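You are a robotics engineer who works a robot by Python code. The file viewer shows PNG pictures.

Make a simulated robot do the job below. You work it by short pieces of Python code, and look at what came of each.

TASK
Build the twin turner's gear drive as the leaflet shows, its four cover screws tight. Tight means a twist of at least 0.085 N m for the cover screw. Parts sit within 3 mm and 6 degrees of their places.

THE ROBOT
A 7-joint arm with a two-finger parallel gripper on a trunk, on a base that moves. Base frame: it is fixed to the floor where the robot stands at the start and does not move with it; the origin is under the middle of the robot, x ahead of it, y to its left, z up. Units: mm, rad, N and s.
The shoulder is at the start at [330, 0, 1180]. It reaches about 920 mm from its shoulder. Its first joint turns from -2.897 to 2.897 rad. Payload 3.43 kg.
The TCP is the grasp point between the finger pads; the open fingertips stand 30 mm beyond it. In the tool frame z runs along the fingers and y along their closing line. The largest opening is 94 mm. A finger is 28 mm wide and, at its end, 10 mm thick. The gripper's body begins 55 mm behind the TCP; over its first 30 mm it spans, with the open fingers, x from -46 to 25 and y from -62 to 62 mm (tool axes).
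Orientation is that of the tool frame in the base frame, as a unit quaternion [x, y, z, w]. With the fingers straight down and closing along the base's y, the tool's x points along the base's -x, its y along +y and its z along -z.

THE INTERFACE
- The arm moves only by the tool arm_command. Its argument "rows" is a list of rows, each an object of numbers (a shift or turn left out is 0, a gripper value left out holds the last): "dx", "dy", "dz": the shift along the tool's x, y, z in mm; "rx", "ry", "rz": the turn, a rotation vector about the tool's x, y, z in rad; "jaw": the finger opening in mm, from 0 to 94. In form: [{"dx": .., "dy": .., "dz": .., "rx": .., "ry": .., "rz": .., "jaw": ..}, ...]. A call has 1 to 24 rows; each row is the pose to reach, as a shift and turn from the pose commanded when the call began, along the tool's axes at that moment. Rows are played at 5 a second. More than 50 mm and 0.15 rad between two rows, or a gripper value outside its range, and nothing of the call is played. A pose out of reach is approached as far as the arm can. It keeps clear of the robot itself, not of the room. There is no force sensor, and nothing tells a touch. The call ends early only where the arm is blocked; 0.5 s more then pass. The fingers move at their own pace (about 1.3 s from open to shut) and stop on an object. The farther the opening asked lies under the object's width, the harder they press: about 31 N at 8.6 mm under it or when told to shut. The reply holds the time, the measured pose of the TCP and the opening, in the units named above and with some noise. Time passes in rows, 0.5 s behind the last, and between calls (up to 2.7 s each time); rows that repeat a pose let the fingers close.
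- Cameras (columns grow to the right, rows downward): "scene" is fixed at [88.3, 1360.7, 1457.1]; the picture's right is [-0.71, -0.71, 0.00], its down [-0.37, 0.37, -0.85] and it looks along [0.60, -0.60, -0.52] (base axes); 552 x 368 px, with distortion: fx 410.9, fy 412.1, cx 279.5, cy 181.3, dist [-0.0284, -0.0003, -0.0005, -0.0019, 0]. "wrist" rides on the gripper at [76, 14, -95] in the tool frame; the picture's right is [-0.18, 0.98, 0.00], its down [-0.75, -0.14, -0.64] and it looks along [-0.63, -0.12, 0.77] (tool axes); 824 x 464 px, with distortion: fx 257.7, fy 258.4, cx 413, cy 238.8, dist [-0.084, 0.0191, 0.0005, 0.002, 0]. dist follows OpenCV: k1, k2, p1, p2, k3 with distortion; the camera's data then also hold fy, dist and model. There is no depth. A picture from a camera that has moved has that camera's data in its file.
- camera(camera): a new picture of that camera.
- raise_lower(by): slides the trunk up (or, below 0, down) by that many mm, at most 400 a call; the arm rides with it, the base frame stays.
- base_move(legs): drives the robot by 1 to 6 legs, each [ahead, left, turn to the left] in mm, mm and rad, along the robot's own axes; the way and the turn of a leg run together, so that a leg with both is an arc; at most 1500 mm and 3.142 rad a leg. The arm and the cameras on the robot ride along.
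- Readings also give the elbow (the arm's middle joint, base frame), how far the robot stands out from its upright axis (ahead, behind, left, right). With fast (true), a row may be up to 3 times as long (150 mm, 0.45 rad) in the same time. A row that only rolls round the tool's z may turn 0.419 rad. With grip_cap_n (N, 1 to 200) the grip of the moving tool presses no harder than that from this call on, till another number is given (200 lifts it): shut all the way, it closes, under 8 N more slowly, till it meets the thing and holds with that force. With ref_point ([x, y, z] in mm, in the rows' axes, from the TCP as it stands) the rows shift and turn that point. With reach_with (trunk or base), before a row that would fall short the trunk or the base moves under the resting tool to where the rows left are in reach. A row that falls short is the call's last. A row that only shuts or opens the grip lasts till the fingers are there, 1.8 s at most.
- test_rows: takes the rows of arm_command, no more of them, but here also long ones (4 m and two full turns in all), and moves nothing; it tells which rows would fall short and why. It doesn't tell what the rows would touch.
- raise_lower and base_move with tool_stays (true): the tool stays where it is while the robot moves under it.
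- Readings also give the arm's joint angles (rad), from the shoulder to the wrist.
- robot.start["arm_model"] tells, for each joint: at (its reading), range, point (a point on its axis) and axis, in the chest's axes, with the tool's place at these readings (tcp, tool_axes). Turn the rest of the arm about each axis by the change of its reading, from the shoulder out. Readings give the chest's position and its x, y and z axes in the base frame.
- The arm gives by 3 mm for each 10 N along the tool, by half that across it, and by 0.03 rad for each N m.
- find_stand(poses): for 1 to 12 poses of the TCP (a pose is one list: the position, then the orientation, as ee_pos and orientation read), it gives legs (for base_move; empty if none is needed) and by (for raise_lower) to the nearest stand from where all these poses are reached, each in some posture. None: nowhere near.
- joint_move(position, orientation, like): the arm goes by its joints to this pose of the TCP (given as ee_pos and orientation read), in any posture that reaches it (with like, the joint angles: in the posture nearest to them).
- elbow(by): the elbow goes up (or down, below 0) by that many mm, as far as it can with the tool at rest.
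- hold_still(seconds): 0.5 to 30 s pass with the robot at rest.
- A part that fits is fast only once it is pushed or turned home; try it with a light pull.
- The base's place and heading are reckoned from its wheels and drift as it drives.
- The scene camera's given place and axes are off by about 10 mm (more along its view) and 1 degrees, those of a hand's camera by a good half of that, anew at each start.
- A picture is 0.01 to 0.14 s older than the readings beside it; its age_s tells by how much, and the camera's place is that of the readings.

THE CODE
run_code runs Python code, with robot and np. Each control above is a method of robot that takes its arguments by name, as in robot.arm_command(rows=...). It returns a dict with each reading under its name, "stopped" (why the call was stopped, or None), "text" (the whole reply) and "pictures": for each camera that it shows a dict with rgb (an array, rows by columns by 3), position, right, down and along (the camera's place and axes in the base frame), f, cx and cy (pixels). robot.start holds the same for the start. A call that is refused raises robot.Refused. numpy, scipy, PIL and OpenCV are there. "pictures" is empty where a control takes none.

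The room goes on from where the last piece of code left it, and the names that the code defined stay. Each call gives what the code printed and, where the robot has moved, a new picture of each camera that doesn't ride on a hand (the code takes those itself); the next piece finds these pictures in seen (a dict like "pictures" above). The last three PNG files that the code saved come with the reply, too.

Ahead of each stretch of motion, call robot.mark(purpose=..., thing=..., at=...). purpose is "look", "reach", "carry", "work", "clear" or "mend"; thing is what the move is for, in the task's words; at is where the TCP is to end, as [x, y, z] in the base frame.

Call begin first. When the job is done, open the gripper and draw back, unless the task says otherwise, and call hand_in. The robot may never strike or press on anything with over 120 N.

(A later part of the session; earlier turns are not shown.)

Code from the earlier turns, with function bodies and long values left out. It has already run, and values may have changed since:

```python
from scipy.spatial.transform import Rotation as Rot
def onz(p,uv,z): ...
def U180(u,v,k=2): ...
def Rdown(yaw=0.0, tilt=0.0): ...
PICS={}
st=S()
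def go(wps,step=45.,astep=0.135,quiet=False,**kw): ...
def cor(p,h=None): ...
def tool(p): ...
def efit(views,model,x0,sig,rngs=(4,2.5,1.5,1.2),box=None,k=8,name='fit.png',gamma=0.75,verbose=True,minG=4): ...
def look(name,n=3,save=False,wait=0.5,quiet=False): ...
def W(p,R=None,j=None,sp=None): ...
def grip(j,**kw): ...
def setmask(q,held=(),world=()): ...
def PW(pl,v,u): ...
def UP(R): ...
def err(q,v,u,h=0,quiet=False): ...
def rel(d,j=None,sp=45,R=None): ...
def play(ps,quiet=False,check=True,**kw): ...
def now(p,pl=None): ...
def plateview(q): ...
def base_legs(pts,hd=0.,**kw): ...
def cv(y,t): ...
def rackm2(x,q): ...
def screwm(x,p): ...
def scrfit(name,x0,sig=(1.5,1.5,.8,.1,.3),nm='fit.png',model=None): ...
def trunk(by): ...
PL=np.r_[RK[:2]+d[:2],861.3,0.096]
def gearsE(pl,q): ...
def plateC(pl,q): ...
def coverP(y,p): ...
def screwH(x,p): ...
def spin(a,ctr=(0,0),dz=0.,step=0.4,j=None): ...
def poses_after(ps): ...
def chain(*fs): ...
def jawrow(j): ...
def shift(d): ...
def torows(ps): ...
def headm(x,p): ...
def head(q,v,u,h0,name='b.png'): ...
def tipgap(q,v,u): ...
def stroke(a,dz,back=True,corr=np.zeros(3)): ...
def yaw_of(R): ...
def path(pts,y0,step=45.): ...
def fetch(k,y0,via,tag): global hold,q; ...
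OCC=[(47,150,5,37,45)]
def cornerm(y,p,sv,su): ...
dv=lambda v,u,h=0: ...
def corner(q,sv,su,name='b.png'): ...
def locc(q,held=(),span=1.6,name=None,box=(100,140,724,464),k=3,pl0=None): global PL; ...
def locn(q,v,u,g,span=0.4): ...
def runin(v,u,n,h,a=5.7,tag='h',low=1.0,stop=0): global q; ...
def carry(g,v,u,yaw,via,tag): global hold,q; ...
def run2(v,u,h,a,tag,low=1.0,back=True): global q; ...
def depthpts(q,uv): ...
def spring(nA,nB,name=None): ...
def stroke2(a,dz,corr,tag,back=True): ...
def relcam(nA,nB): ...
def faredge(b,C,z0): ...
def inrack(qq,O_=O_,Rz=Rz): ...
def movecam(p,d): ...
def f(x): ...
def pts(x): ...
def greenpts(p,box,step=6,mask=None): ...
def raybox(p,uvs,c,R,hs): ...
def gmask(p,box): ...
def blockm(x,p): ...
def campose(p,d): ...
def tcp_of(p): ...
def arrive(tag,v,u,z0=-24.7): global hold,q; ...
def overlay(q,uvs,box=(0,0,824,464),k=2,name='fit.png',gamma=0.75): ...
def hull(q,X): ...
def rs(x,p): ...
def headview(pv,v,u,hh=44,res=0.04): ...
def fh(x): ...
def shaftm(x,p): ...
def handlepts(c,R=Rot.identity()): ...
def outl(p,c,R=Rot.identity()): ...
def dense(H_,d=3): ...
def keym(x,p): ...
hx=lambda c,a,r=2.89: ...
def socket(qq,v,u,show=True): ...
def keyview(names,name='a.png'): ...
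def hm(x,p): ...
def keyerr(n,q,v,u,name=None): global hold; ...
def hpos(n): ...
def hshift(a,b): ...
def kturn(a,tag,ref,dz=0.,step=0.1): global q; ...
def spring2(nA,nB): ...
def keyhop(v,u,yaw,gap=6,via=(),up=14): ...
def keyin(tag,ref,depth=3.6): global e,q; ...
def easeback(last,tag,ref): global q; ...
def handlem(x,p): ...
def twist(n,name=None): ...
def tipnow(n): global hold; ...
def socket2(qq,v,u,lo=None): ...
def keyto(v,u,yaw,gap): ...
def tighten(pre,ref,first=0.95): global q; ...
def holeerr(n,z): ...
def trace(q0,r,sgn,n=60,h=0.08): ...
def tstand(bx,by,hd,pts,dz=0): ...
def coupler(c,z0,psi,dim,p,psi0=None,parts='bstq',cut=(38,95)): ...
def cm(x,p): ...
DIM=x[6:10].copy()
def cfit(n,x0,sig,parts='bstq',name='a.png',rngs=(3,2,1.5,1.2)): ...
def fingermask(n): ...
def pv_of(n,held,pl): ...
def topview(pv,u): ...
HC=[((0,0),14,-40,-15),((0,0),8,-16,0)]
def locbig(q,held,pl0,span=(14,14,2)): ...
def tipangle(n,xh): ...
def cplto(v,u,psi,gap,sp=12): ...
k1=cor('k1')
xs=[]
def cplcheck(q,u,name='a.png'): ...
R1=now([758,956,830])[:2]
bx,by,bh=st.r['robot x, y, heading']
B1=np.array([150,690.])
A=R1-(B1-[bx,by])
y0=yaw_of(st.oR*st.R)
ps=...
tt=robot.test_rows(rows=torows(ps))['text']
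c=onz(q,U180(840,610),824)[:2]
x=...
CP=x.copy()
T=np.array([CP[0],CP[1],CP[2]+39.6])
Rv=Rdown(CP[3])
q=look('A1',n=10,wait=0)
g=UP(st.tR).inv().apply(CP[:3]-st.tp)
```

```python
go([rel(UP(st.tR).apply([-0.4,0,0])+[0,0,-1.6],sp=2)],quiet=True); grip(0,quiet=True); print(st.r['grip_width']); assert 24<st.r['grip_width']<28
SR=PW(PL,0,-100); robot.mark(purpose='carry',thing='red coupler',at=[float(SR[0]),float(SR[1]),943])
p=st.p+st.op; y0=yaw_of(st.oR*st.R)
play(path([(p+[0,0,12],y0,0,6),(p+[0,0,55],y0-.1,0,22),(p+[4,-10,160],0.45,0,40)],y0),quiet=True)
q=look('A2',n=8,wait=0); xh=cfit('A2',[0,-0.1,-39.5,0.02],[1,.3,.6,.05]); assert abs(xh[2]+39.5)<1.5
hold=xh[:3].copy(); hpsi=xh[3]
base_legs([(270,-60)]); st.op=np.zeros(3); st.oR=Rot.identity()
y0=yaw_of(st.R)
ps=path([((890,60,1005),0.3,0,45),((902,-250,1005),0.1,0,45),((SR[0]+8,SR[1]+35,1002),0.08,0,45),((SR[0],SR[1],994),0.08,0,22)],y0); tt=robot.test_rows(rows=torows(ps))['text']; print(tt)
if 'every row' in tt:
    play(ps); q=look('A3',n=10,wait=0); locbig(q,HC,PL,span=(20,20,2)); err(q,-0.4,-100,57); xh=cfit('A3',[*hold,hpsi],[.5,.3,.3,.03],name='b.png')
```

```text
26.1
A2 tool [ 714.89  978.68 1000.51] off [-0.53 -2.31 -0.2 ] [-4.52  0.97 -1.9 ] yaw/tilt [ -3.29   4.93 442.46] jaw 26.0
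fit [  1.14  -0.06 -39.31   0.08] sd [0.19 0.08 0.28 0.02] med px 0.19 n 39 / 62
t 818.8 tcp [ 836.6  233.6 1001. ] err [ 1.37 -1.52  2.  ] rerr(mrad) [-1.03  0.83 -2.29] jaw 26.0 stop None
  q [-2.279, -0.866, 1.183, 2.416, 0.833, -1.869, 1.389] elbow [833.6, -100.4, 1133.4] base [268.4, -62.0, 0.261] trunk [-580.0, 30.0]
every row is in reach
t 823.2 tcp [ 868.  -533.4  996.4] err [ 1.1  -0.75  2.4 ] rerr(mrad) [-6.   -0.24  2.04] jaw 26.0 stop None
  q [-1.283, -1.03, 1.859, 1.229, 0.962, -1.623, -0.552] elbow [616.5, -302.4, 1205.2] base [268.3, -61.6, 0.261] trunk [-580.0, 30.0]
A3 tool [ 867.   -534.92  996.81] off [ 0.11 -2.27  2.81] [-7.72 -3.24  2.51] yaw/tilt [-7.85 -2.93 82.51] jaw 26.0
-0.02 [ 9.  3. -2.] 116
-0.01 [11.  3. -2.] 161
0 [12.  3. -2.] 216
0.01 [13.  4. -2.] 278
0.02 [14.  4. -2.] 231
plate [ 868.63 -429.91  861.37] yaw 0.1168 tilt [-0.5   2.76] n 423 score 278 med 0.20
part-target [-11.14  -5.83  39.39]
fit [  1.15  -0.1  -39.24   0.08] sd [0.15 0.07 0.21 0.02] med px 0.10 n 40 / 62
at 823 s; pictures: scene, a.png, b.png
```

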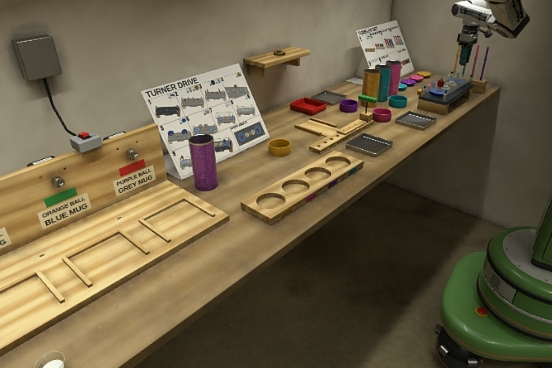

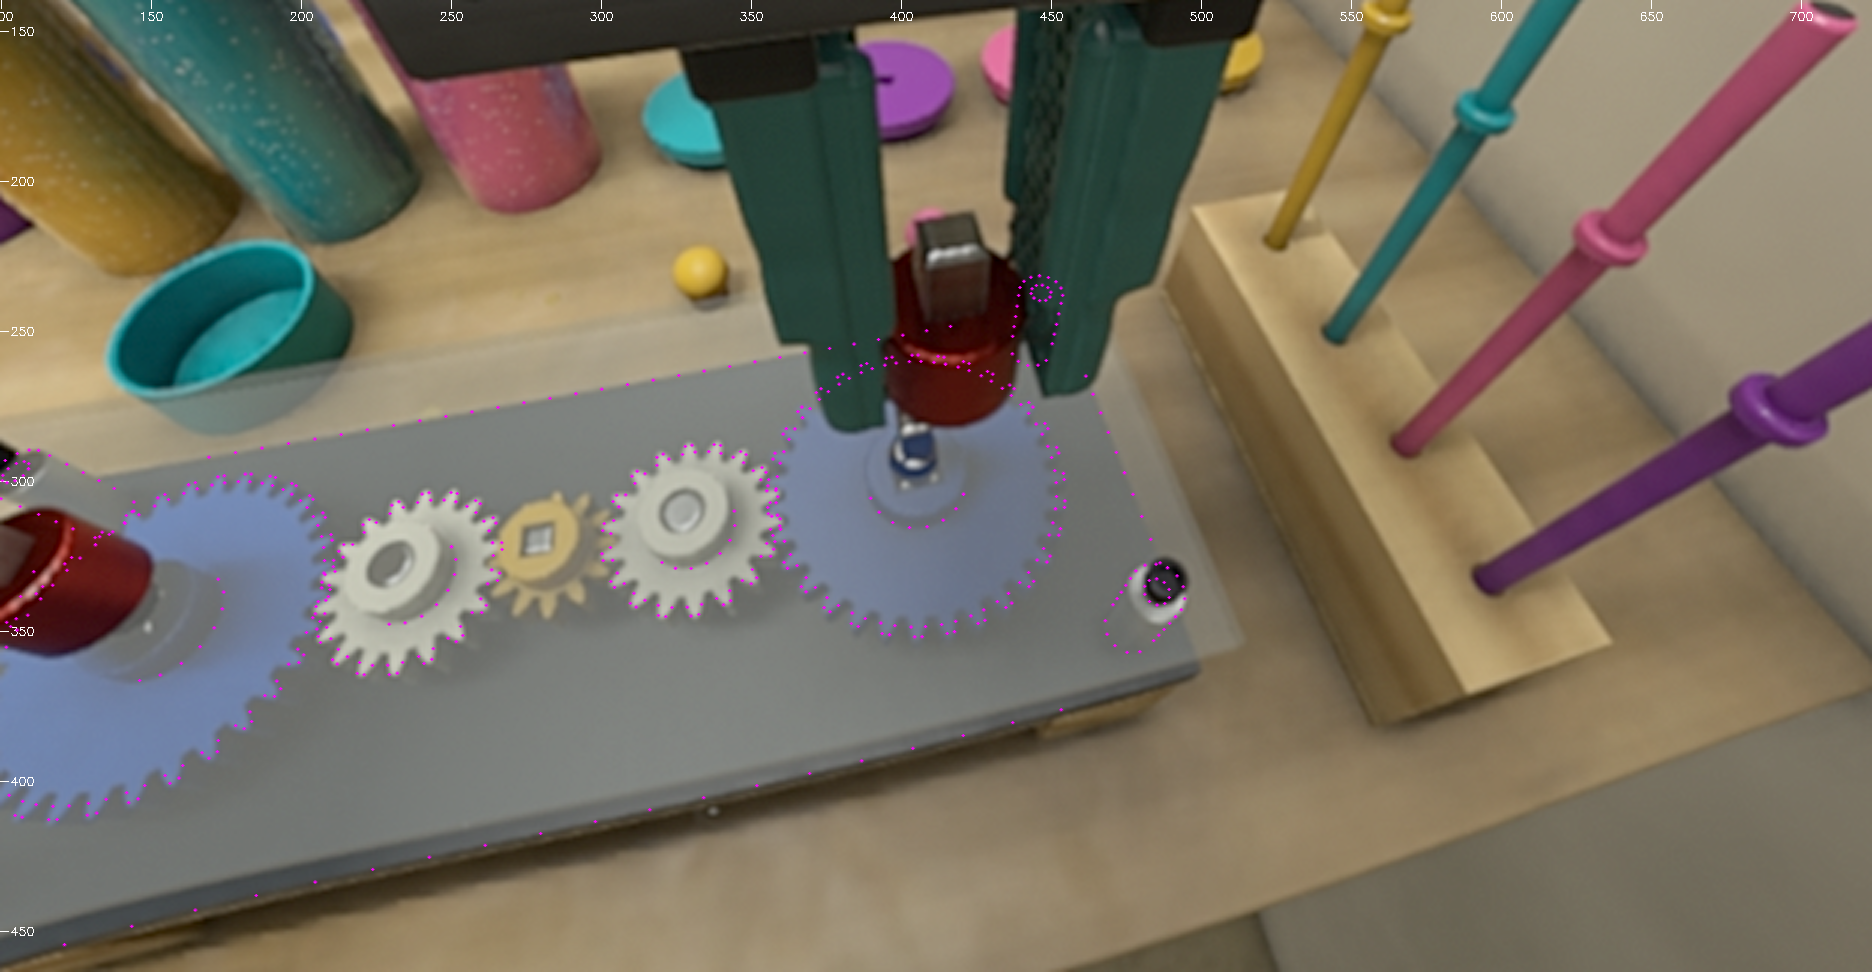

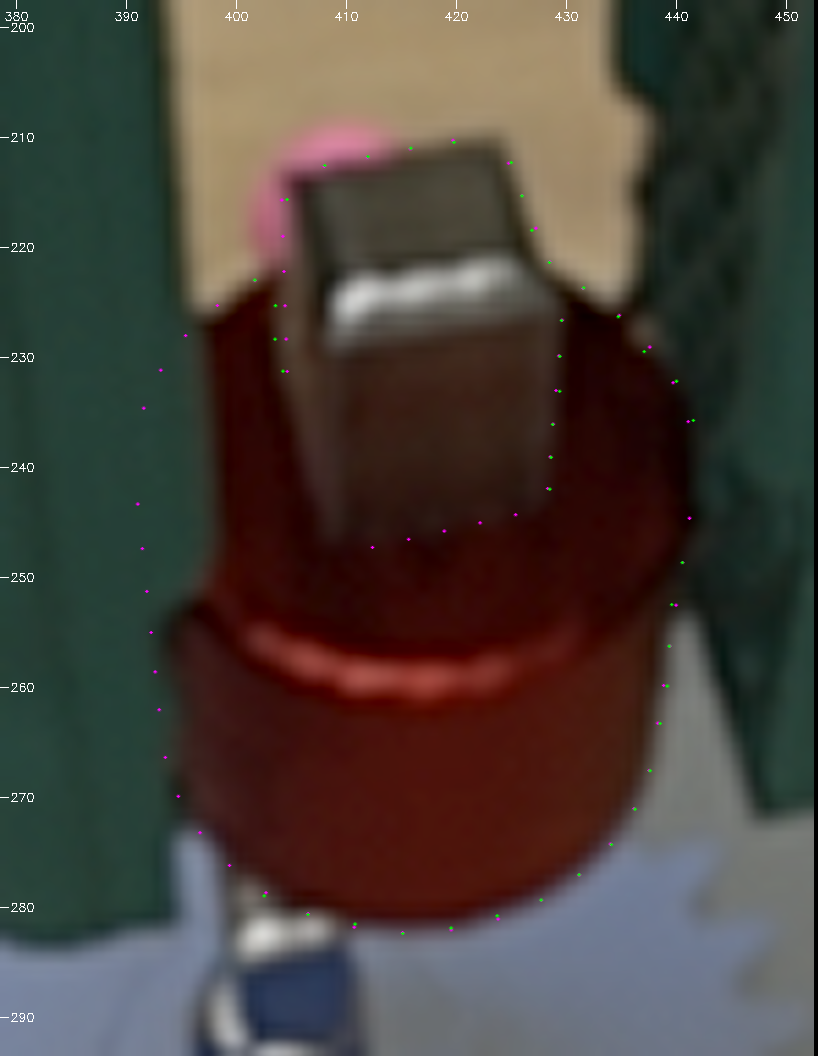

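```python
hold=np.array([1.1,-0.12,-39.28]); hpsi=0.065
cplto(-0.35,-100,0.008,2.5)
q=look('A4',n=10,wait=0); locc(q,HC,pl0=PL); e=err(q,-0.35,-100,57); print(yaw_of(st.tR)+hpsi-q['pl'][3])
assert 1<e[2]<5 and np.hypot(e[0],e[1])<2
if np.hypot(e[0],e[1])<1.0:
    go([rel([-e[0],-e[1],-e[2]+1.0],sp=2),rel([-e[0],-e[1],-e[2]-4.5],sp=1.5)],quiet=True)
    q=look('A5',n=10,wait=0); locc(q,HC,pl0=PL); e=err(q,-0.35,-100,57); xh=cfit('A5',[*hold,hpsi],[.5,.3,.6,.03],name='b.png')
```

```text
turn -0.02275034811295673 e [-11.23  -5.92  39.42]
A4 tool [ 878.51 -530.34  960.65] off [ 0.38 -3.62  3.56] [-1.58  0.89  1.8 ] yaw/tilt [-1.56  0.93 59.05] jaw 26.0
plate [ 868.06 -430.88  861.3 ] yaw 0.1164 tilt [1.78 0.56] n 376 score 253 med 0.20
part-target [ 0.33 -0.45  3.13]
0.007655834875375092
A5 tool [ 878.26 -529.88  951.61] off [ 0.46 -3.6   2.16] [-1.75  1.34  1.52] yaw/tilt [-1.71  1.39 58.77] jaw 26.0
plate [ 868.28 -430.68  859.68] yaw 0.1158 tilt [1.52 2.49] n 349 score 221 med 0.30
part-target [ 0.14 -0.14 -4.13]
fit [  1.1   -0.1  -39.15   0.07] sd [0.19 0.08 0.26 0.02] med px 0.09 n 38 / 62
at 827 s; pictures: scene, b.png
```

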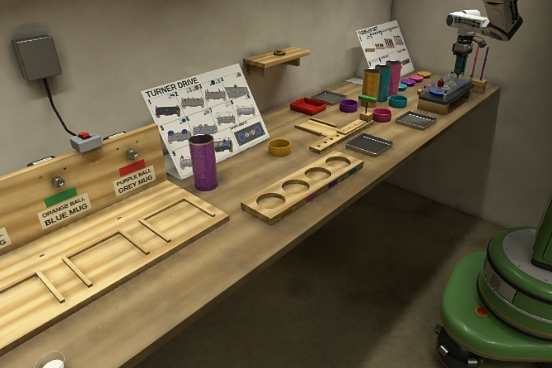

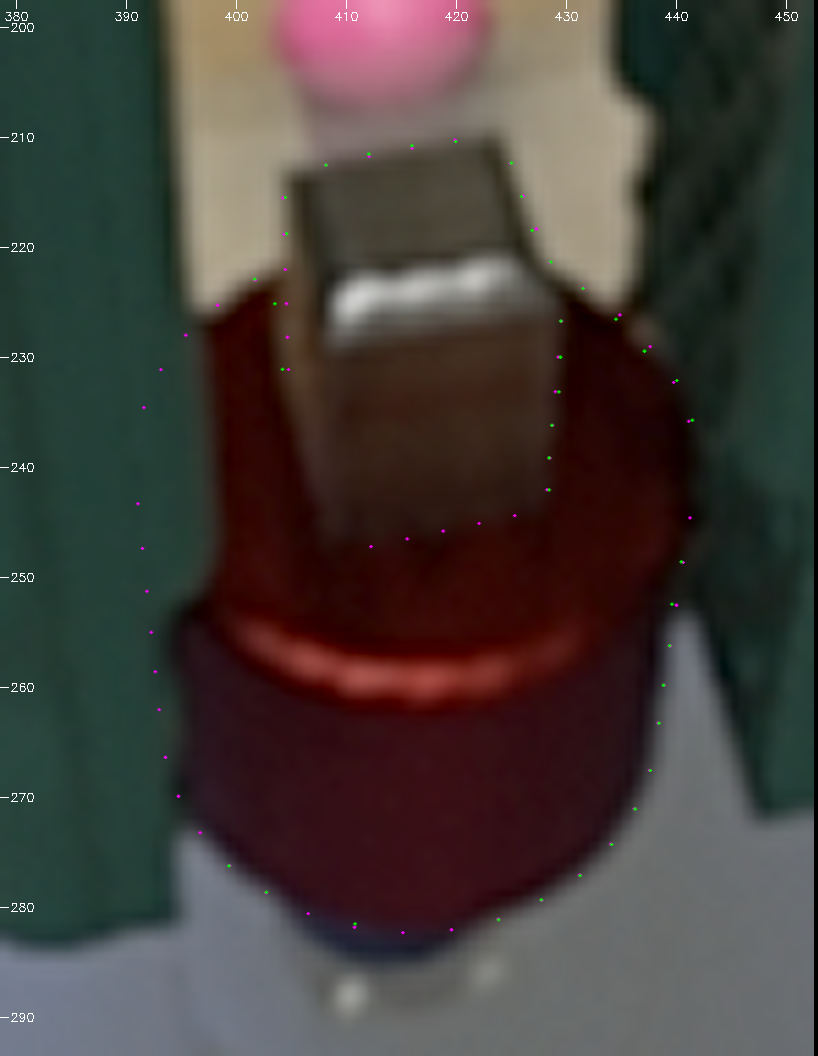

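```python
robot.mark(purpose='work',thing='red coupler',at=[float(st.tp[0]),float(st.tp[1]),float(st.tp[2]-10.8)])
go([rel([-e[0]*.5,-e[1]*.5,-11],sp=2.2),rel([-e[0]*.5,-e[1]*.5,-15.8],sp=1.6)],quiet=True)
q=look('A6',n=10,wait=0); locc(q,HC,pl0=PL); e=err(q,-0.35,-100,57); xh=cfit('A6',[*hold,hpsi],[.5,.3,.6,.03],name='b.png'); spring2('A5','A6')
```

```text
A6 tool [ 876.53 -529.66  942.64] off [-1.19 -3.45  8.99] [0.07 0.78 3.39] yaw/tilt [ 0.09  0.78 60.64] jaw 26.0
plate [ 866.44 -430.11  860.63] yaw 0.1172 tilt [-2.26  1.26] n 283 score 198 med 0.17
part-target [ -0.03   0.01 -14.2 ]
fit [  1.13  -0.11 -39.25   0.06] sd [0.17 0.07 0.25 0.02] med px 0.09 n 42 / 62
A5 -> A6 shift [ -0.4   -0.28 -10.25] turn 0.6, commanded 0.0, lag gained 0.6 mrad n 294 med 0.08
at 829 s; pictures: scene, b.png
```

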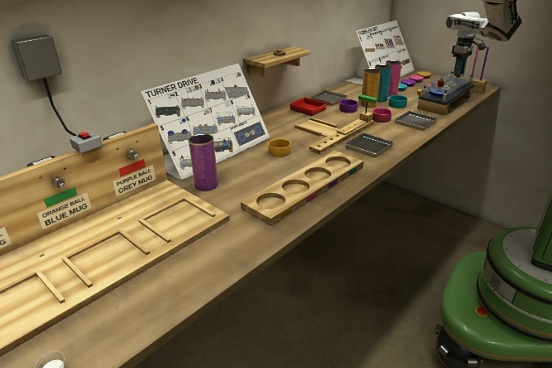

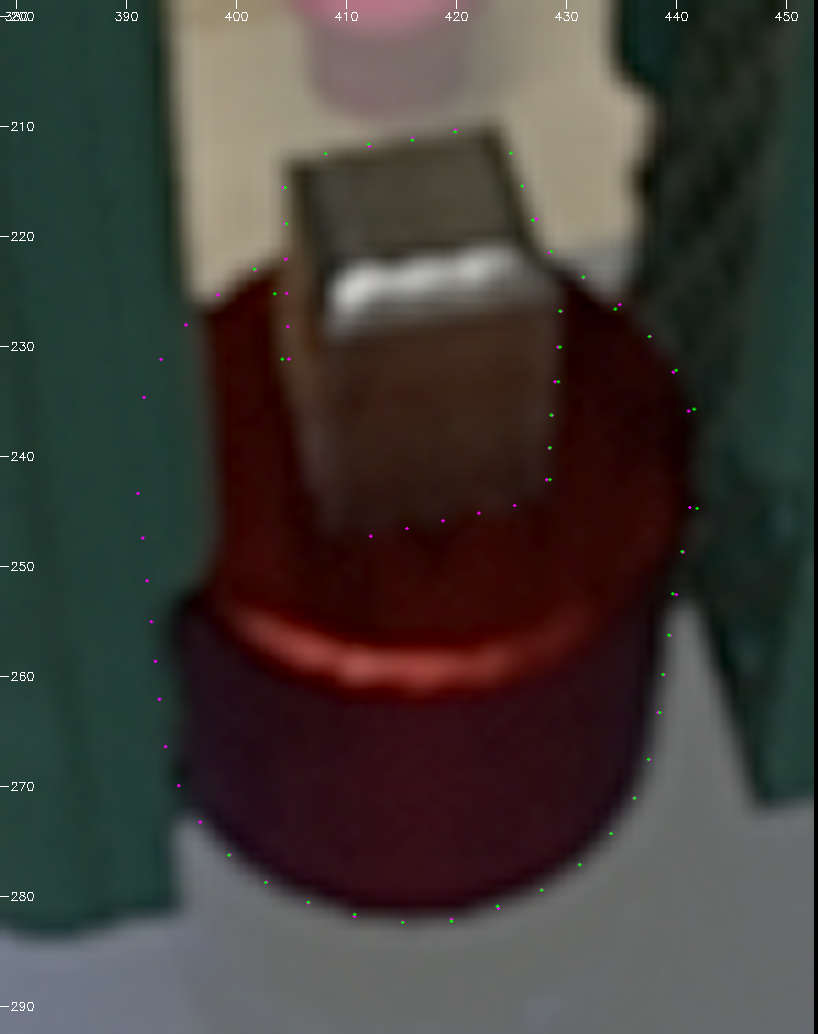

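```python
robot.mark(purpose='clear',thing='red coupler',at=[862,-470,1045])
go([rel([0,0,5],j=0,sp=5)],quiet=True)
play(jawrow(42)(),quiet=True)
go([rel([0,0,20],j=42,sp=10),rel([0,0,60],j=42,sp=20),rel([-6,22,92],j=50,sp=30),rel([-15,56,106],j=60,sp=35)])
q=look('final',n=10,wait=0,save=True)
print(st.tp, st.r['text'][:600] if 'text' in st.r else '')
```

```text
t 832.2 tcp [ 863.  -471.4 1047.1] err [ 0.27 -1.19  2.45] rerr(mrad) [-5.94 -2.17  2.73] jaw 60.3 stop None
  q [-1.168, -0.963, 1.878, 1.613, 0.946, -1.843, -0.347] elbow [579.4, -289.9, 1182.1] base [268.3, -61.6, 0.261] trunk [-580.0, 30.0]
final tool [ 861.74 -473.46 1046.89] off [-0.99 -3.25  2.23] [-7.59 -1.44  2.45] yaw/tilt [-7.63 -1.22 59.7 ] jaw 60.3
[ 861.74 -473.46 1046.89] time: 832.2
ee_pos: [863.0, -471.4, 1047.1]
orientation: [-0.03, 1.0, -0.003, 0.001]
grip_width: 60.3
joint angles: [-1.168, -0.963, 1.878, 1.613, 0.946, -1.843, -0.347]
elbow: [579.4, -289.9, 1182.1]
joints allow a turn about the tool's z of: [3.491, -2.618]
trunk travel left (down, up): [-580.0, 30.0]
robot x, y, heading: [268.3, -61.6, 0.261]
stands out: [556.0, 450.0, 313.0, 602.0]
chest position: [590.1, 26.2, 1385.9]
chest axes: [[0.9663, 0.2574, -0.0001], [-0.2574, 0.9663, 0.0001], [0.0001, -0.0001, 1.0]]
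at 832 s; pictures: scene, final.png
```

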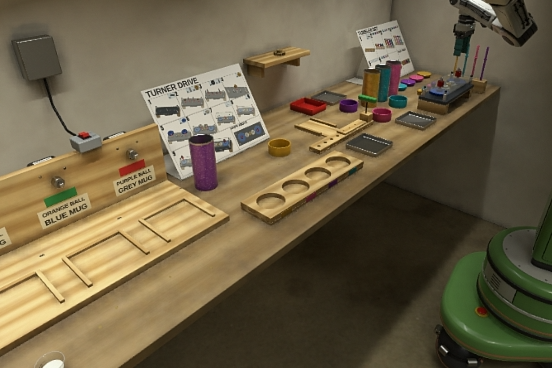

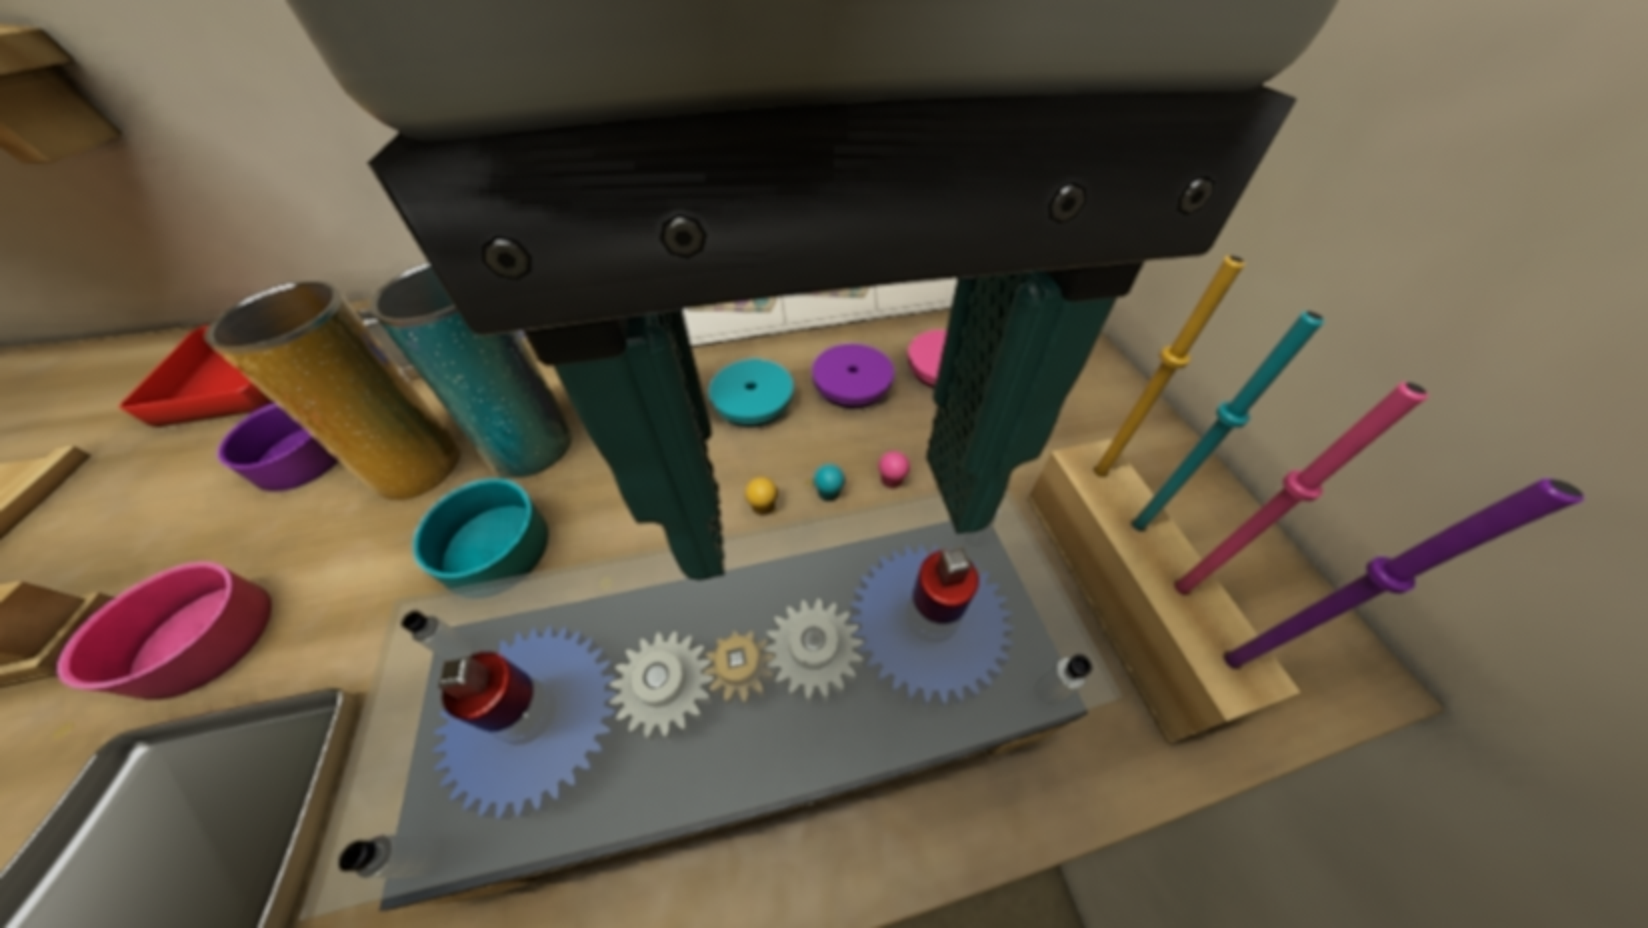

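```python
OCC.append((0,-100,14,41,82))
r=locc(q,(),pl0=PL,name='b.png')
print(r, PL)
print(cplcheck(q,-100,'c1.png'))
print(cplcheck(q,100,'c2.png'))
```

```text
plate [ 867.95 -431.24  861.84] yaw 0.1177 tilt [-0.6   2.36] n 439 score 267 med 0.30
None [ 867.95 -431.24  861.84    0.12]
fit [  0.07 -99.93  42.16   0.  ] sd [0.27 0.26 0.72 0.04] med px 0.08 n 62 / 67
[  0.07 -99.93  42.16   0.  ]
fit [  0.01 101.    41.82   0.05] sd [0.22 0.31 0.56 0.05] med px 0.17 n 64 / 67
[  0.01 101.    41.82   0.05]
at 832 s; pictures: b.png, c1.png, c2.png
```

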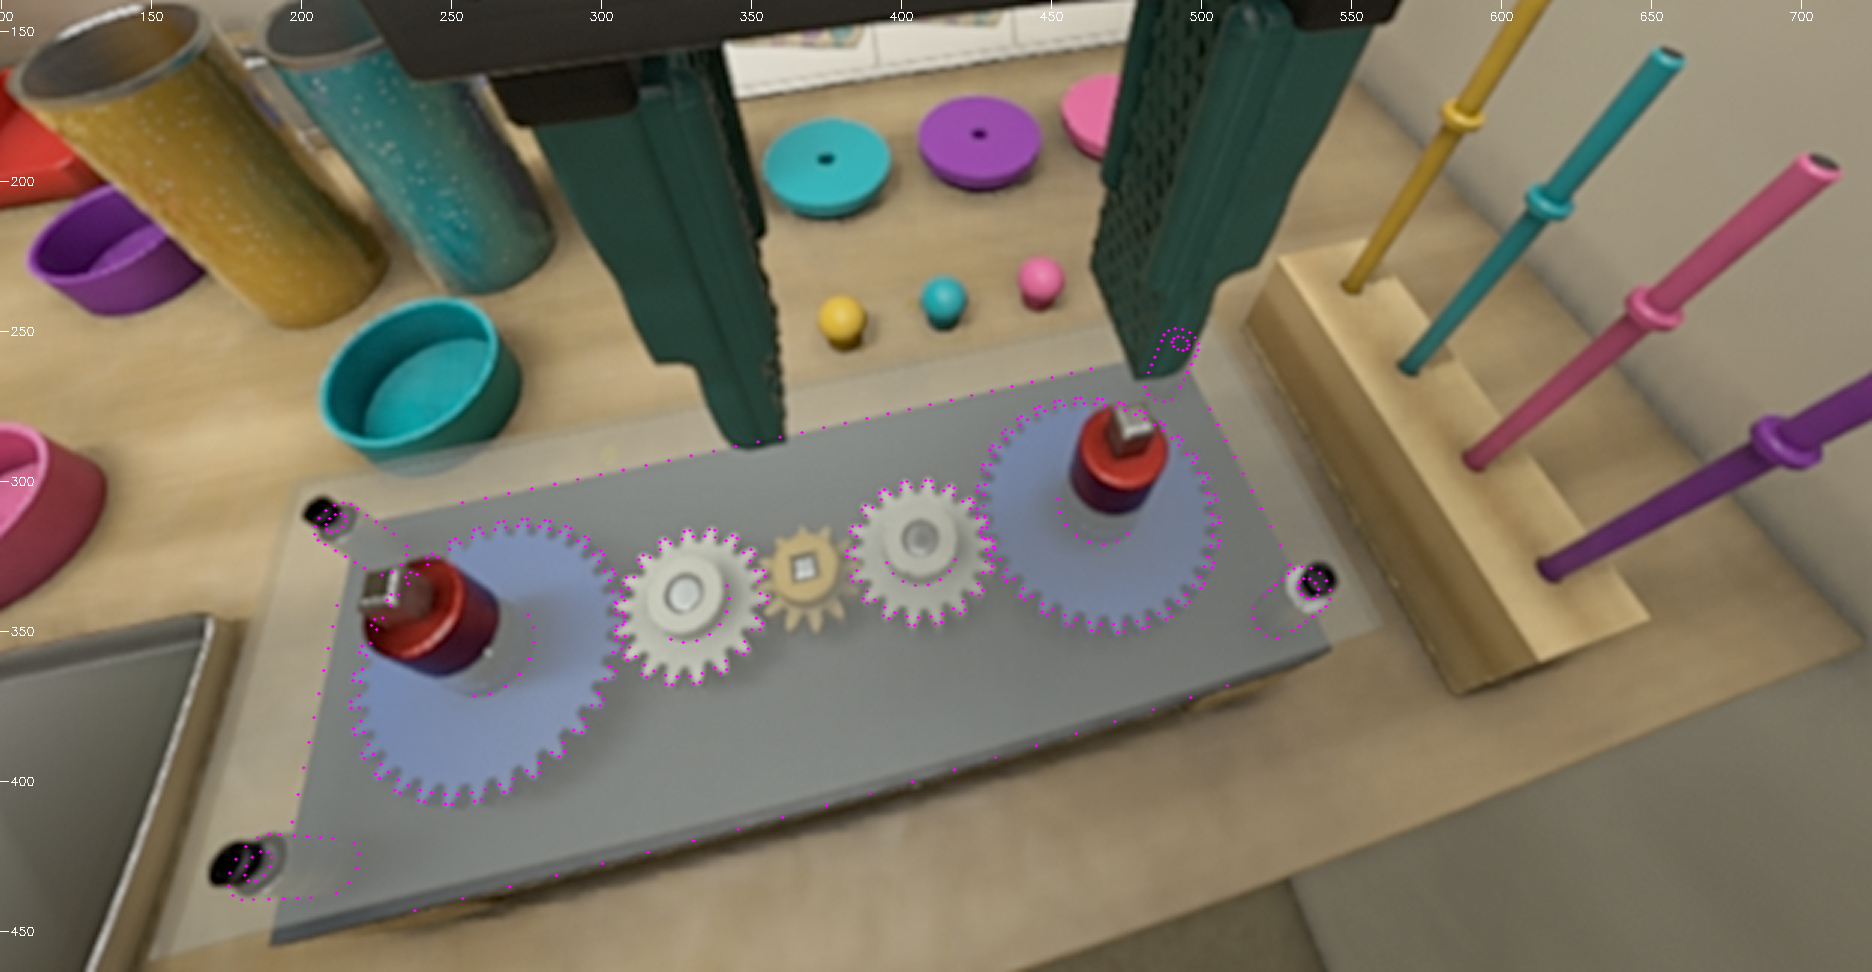

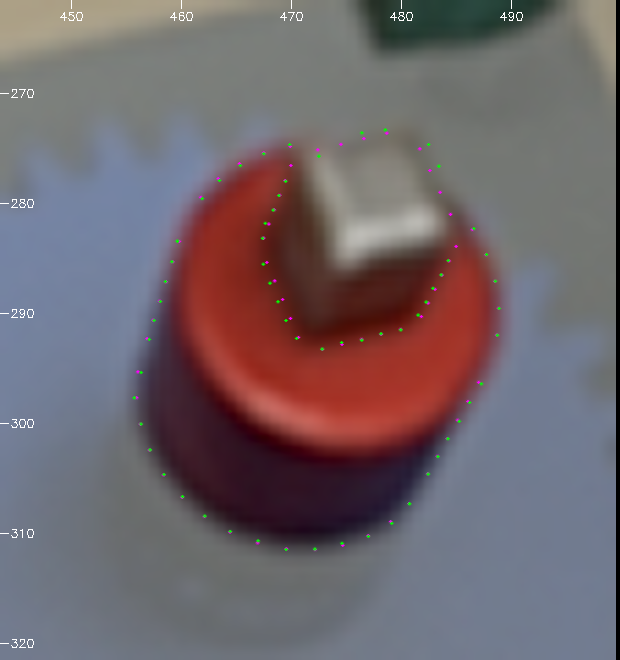

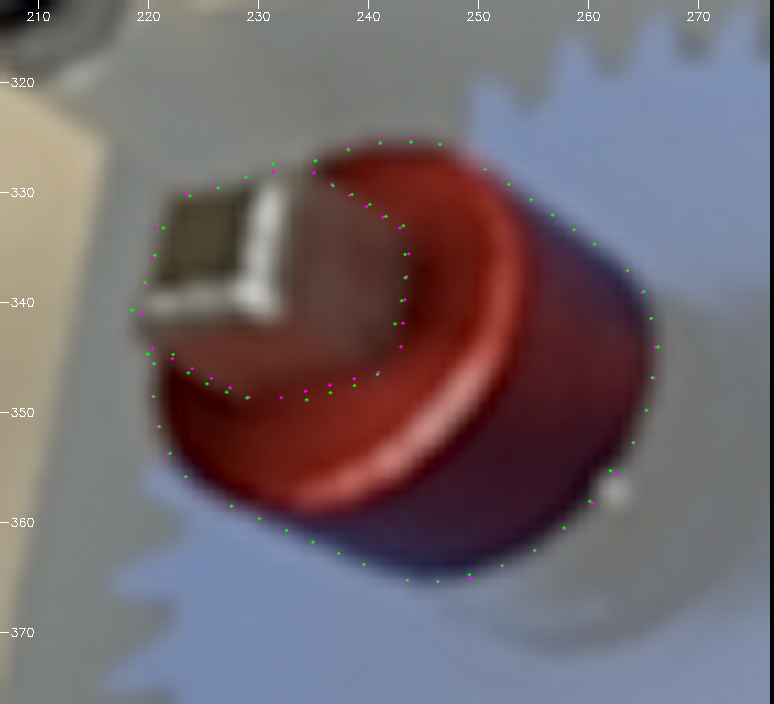

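```python
import cv2, os, glob
from PIL import Image
a=robot.start['pictures']['scene']['rgb']
bs=[robot.camera(camera='scene')['pictures']['scene']['rgb'].astype(float) for _ in range(6)]
b=np.mean(bs,0).astype(np.uint8)
def cr(x): return cv2.resize(x[10:240,130:552],None,fx=3.6,fy=3.6,interpolation=cv2.INTER_CUBIC)
Image.fromarray(np.vstack([cr(a),cr(b)])).save('cmp.png')
print(os.getcwd(), sorted(glob.glob('*.png'),key=os.path.getmtime)[:60])
```

```text
/workdir/runs/start0 ['w0.png', 'v1.png', 'v2.png', 'v3.png', 'v4.png', 'v5.png', 'v6.png', 'v7.png', 'g1.png', 'p2.png', 'p6.png', 'r2.png', 'r4.png', 'b0.png', 'b7.png', 'b8.png', 'k8.png', 'n2.png', 'u1.png', 'w1.png', 'w2.png', 'g2done.png', 'fitR.png', 'fitP.png', 'fitL.png', 'x1.png', 'x3.png', 'p0.png', 'p1.png', 'y1.png', 'y3.png', 'z.png', 'b2.png', 'r1.png', 'b1.png', 'o.png', 'y7.png', 'f1.png', 's3.png', 'f3.png', 'fit.png', 'f7.png', 'i2.png', 'i3.png', 'o0.png', 'ka.png', 'kb.png', 'o1.png', 's0.png', 's1.png', 't0.png', 'x4.png', 'c.png', 'y0.png', 'k1.png', 'k4.png', 'A0.png', 'a.png', 'final.png', 'b.png']
at 832 s; pictures: cmp.png
```

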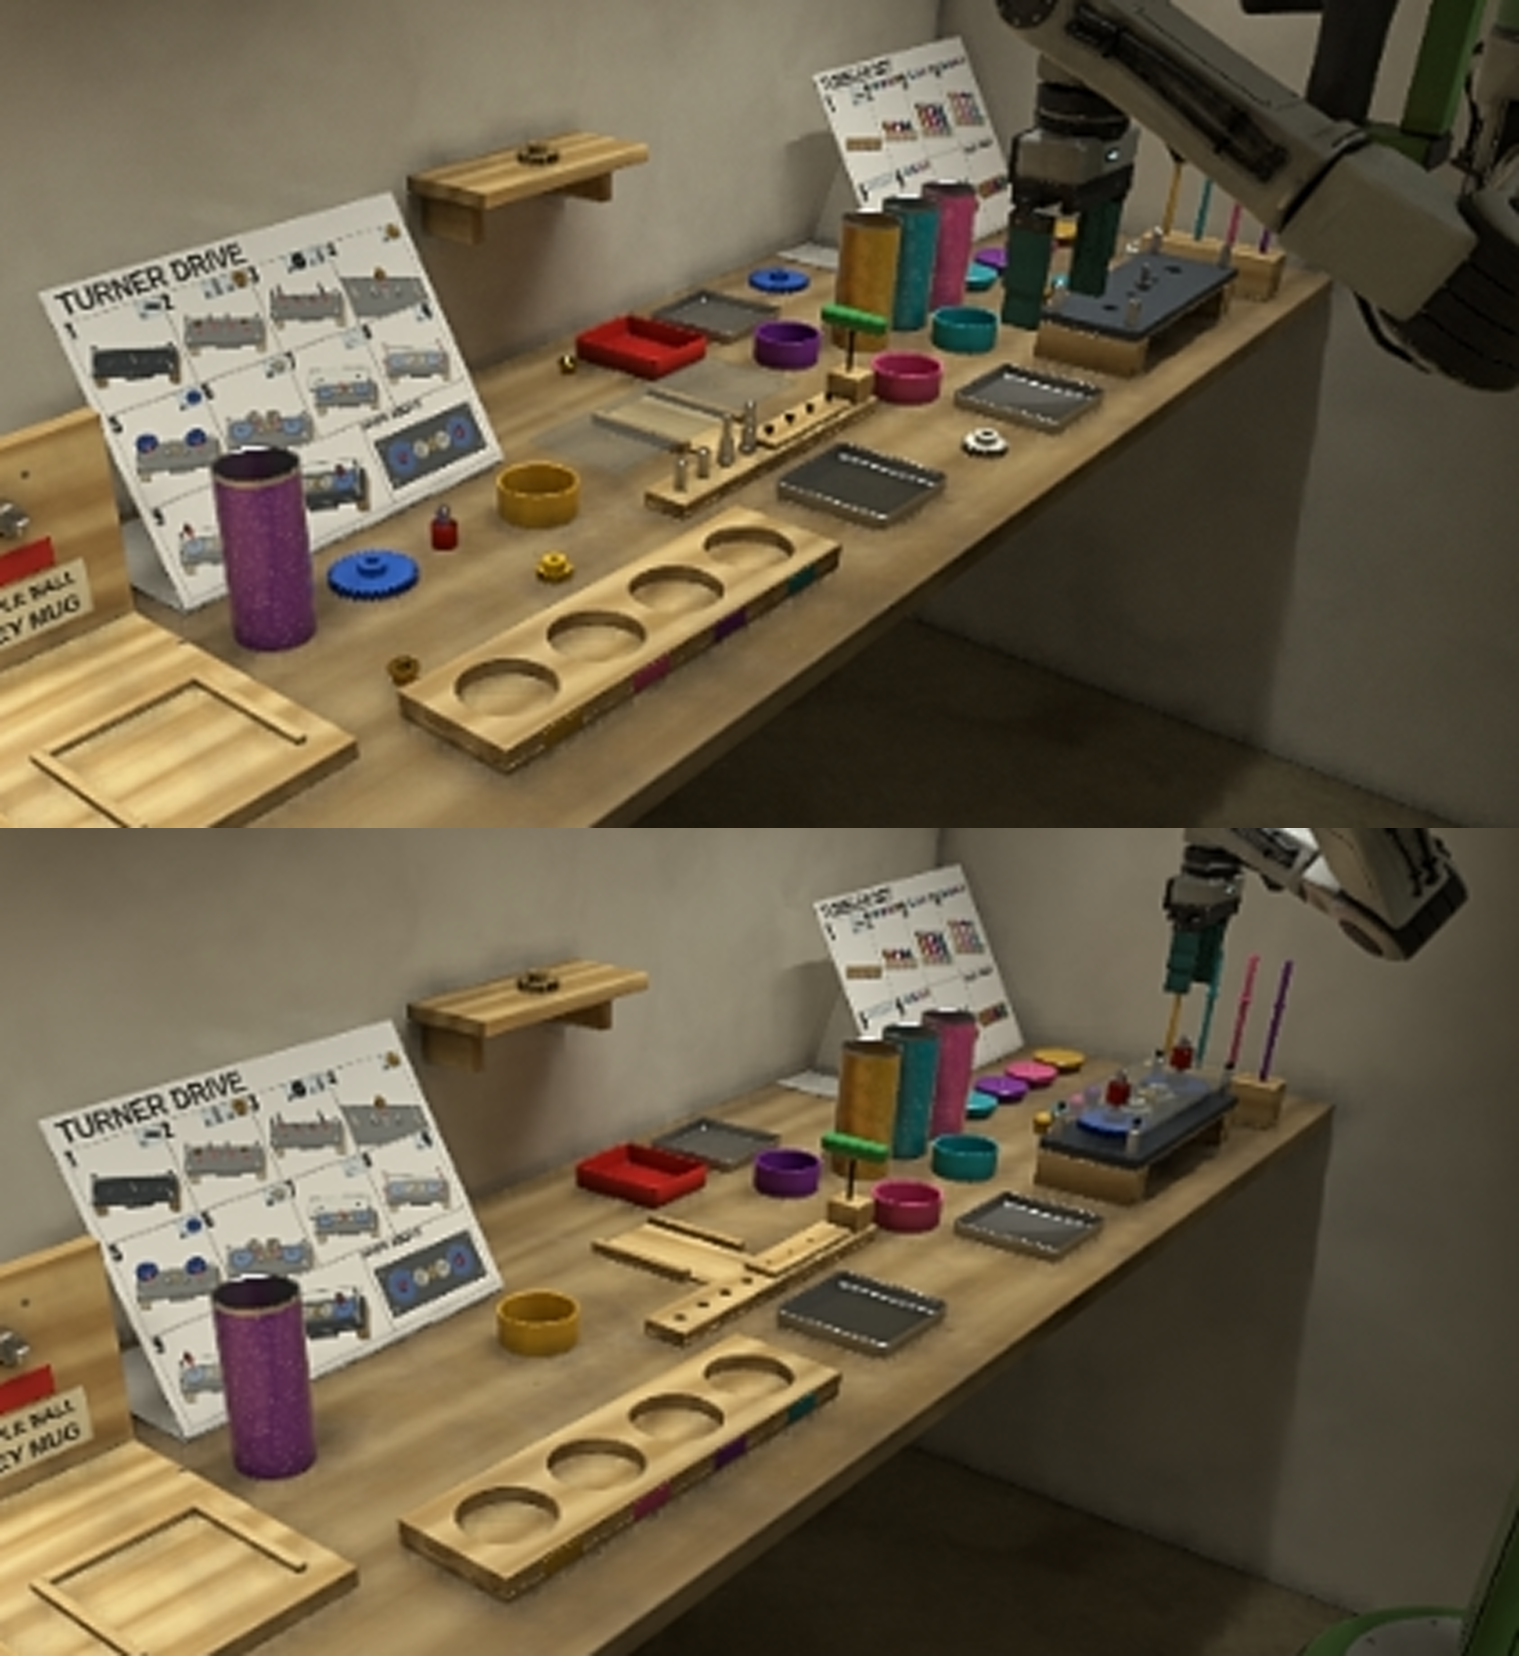

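View /workdir/runs/start0/v3.png

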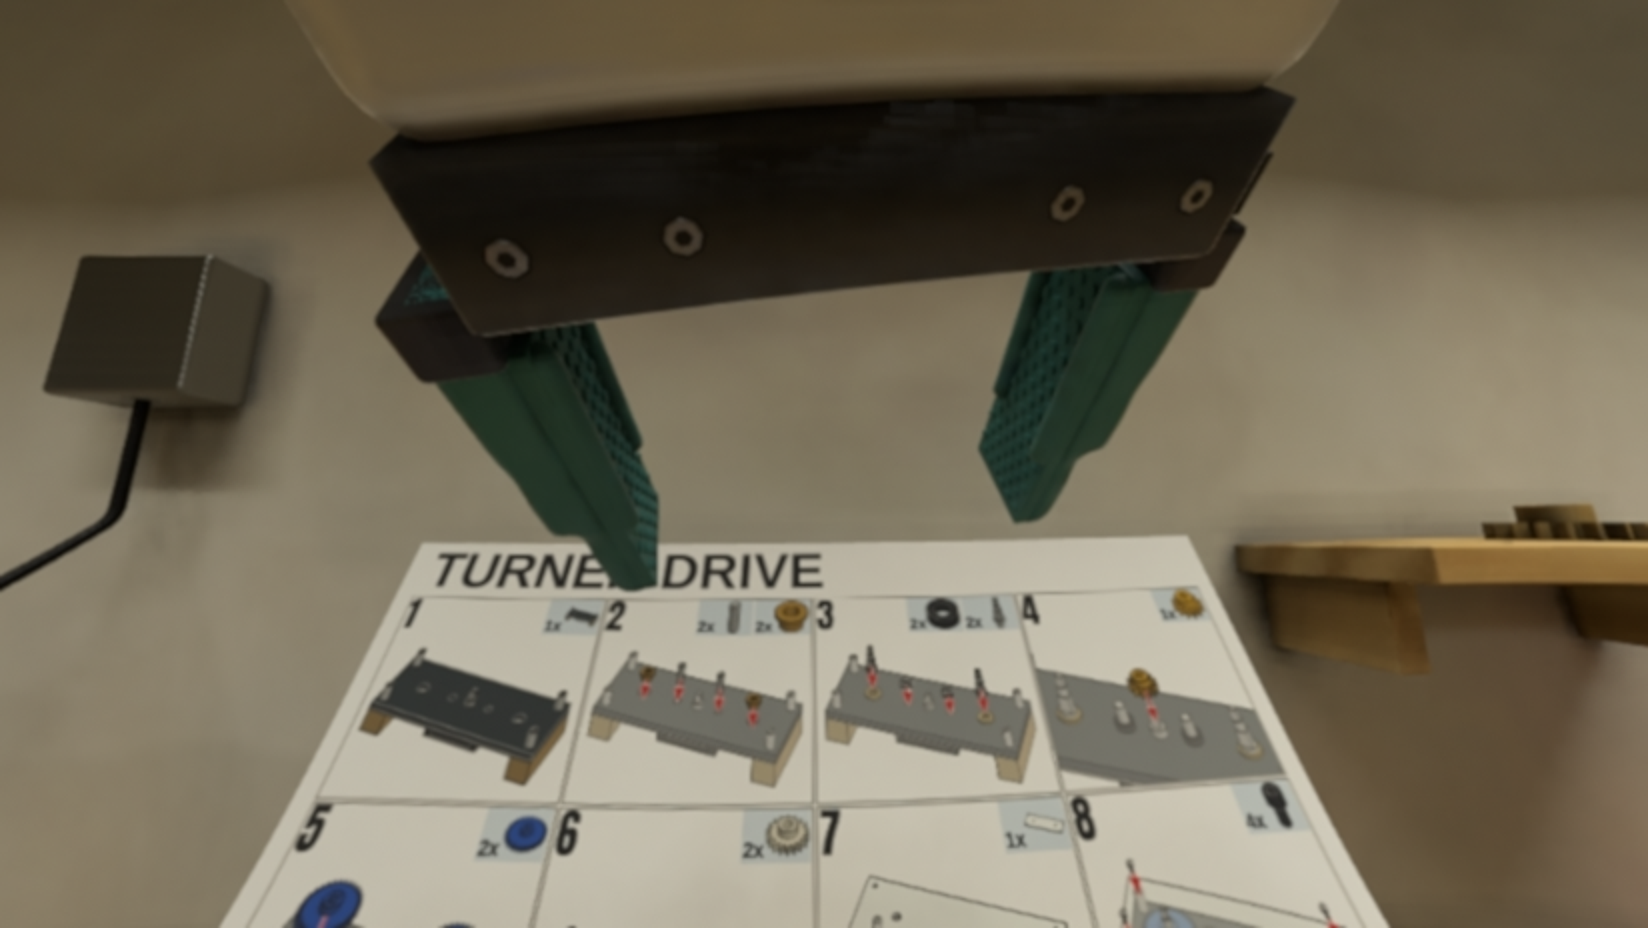

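View /workdir/runs/start0/v5.png

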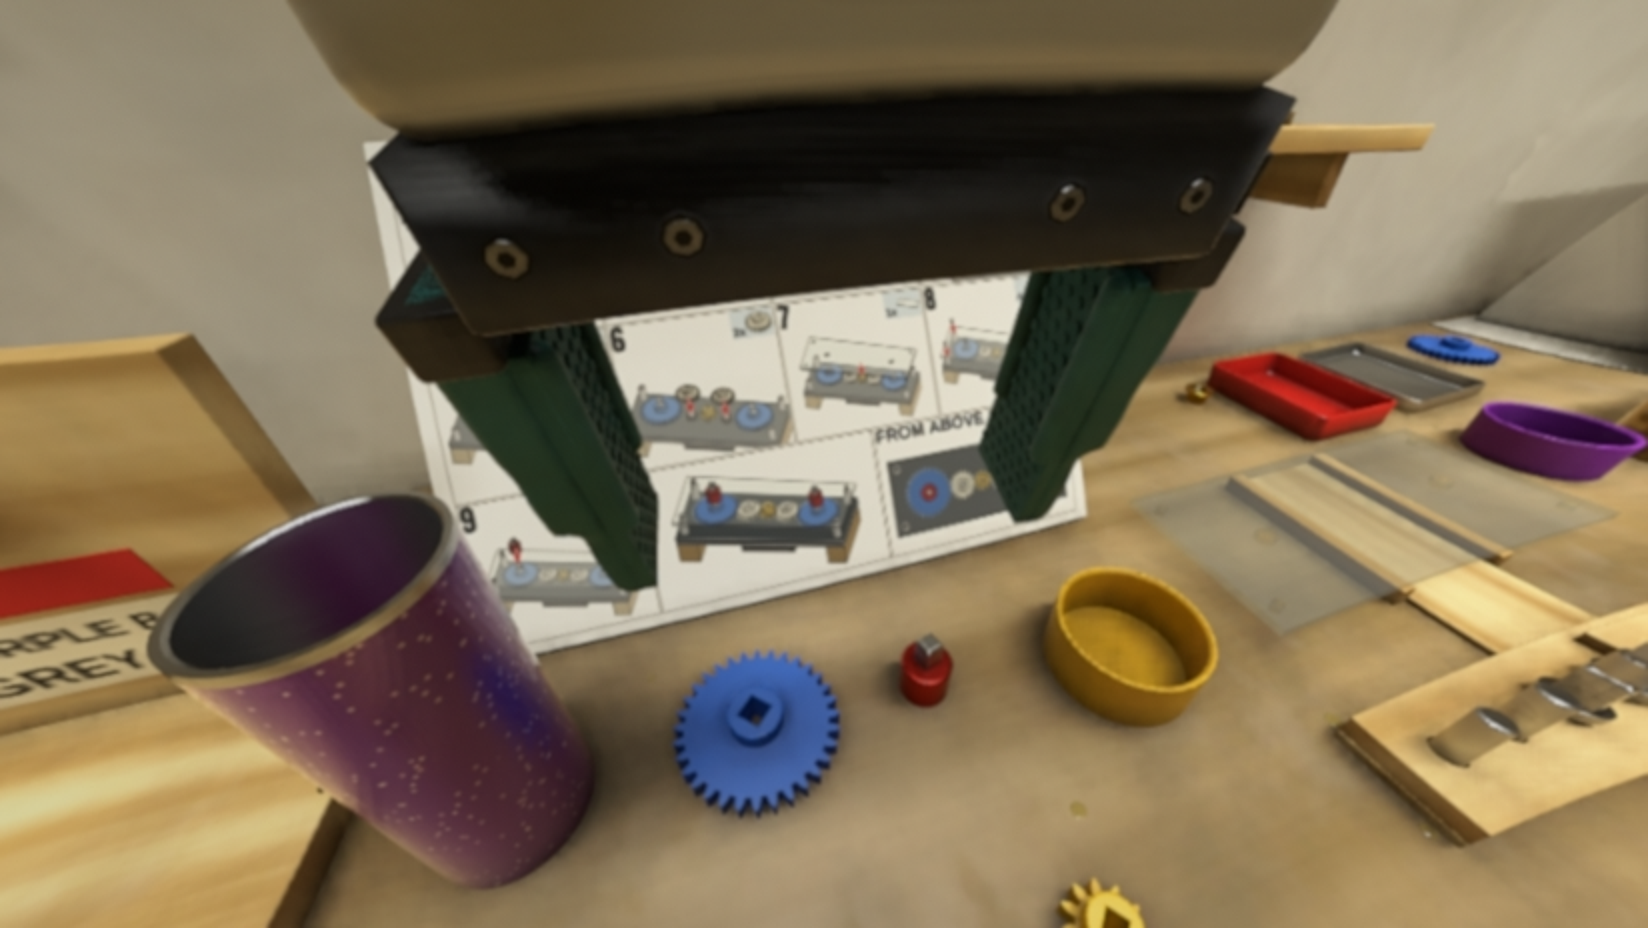

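Request:
hand_in()

```text
Handed in.
```

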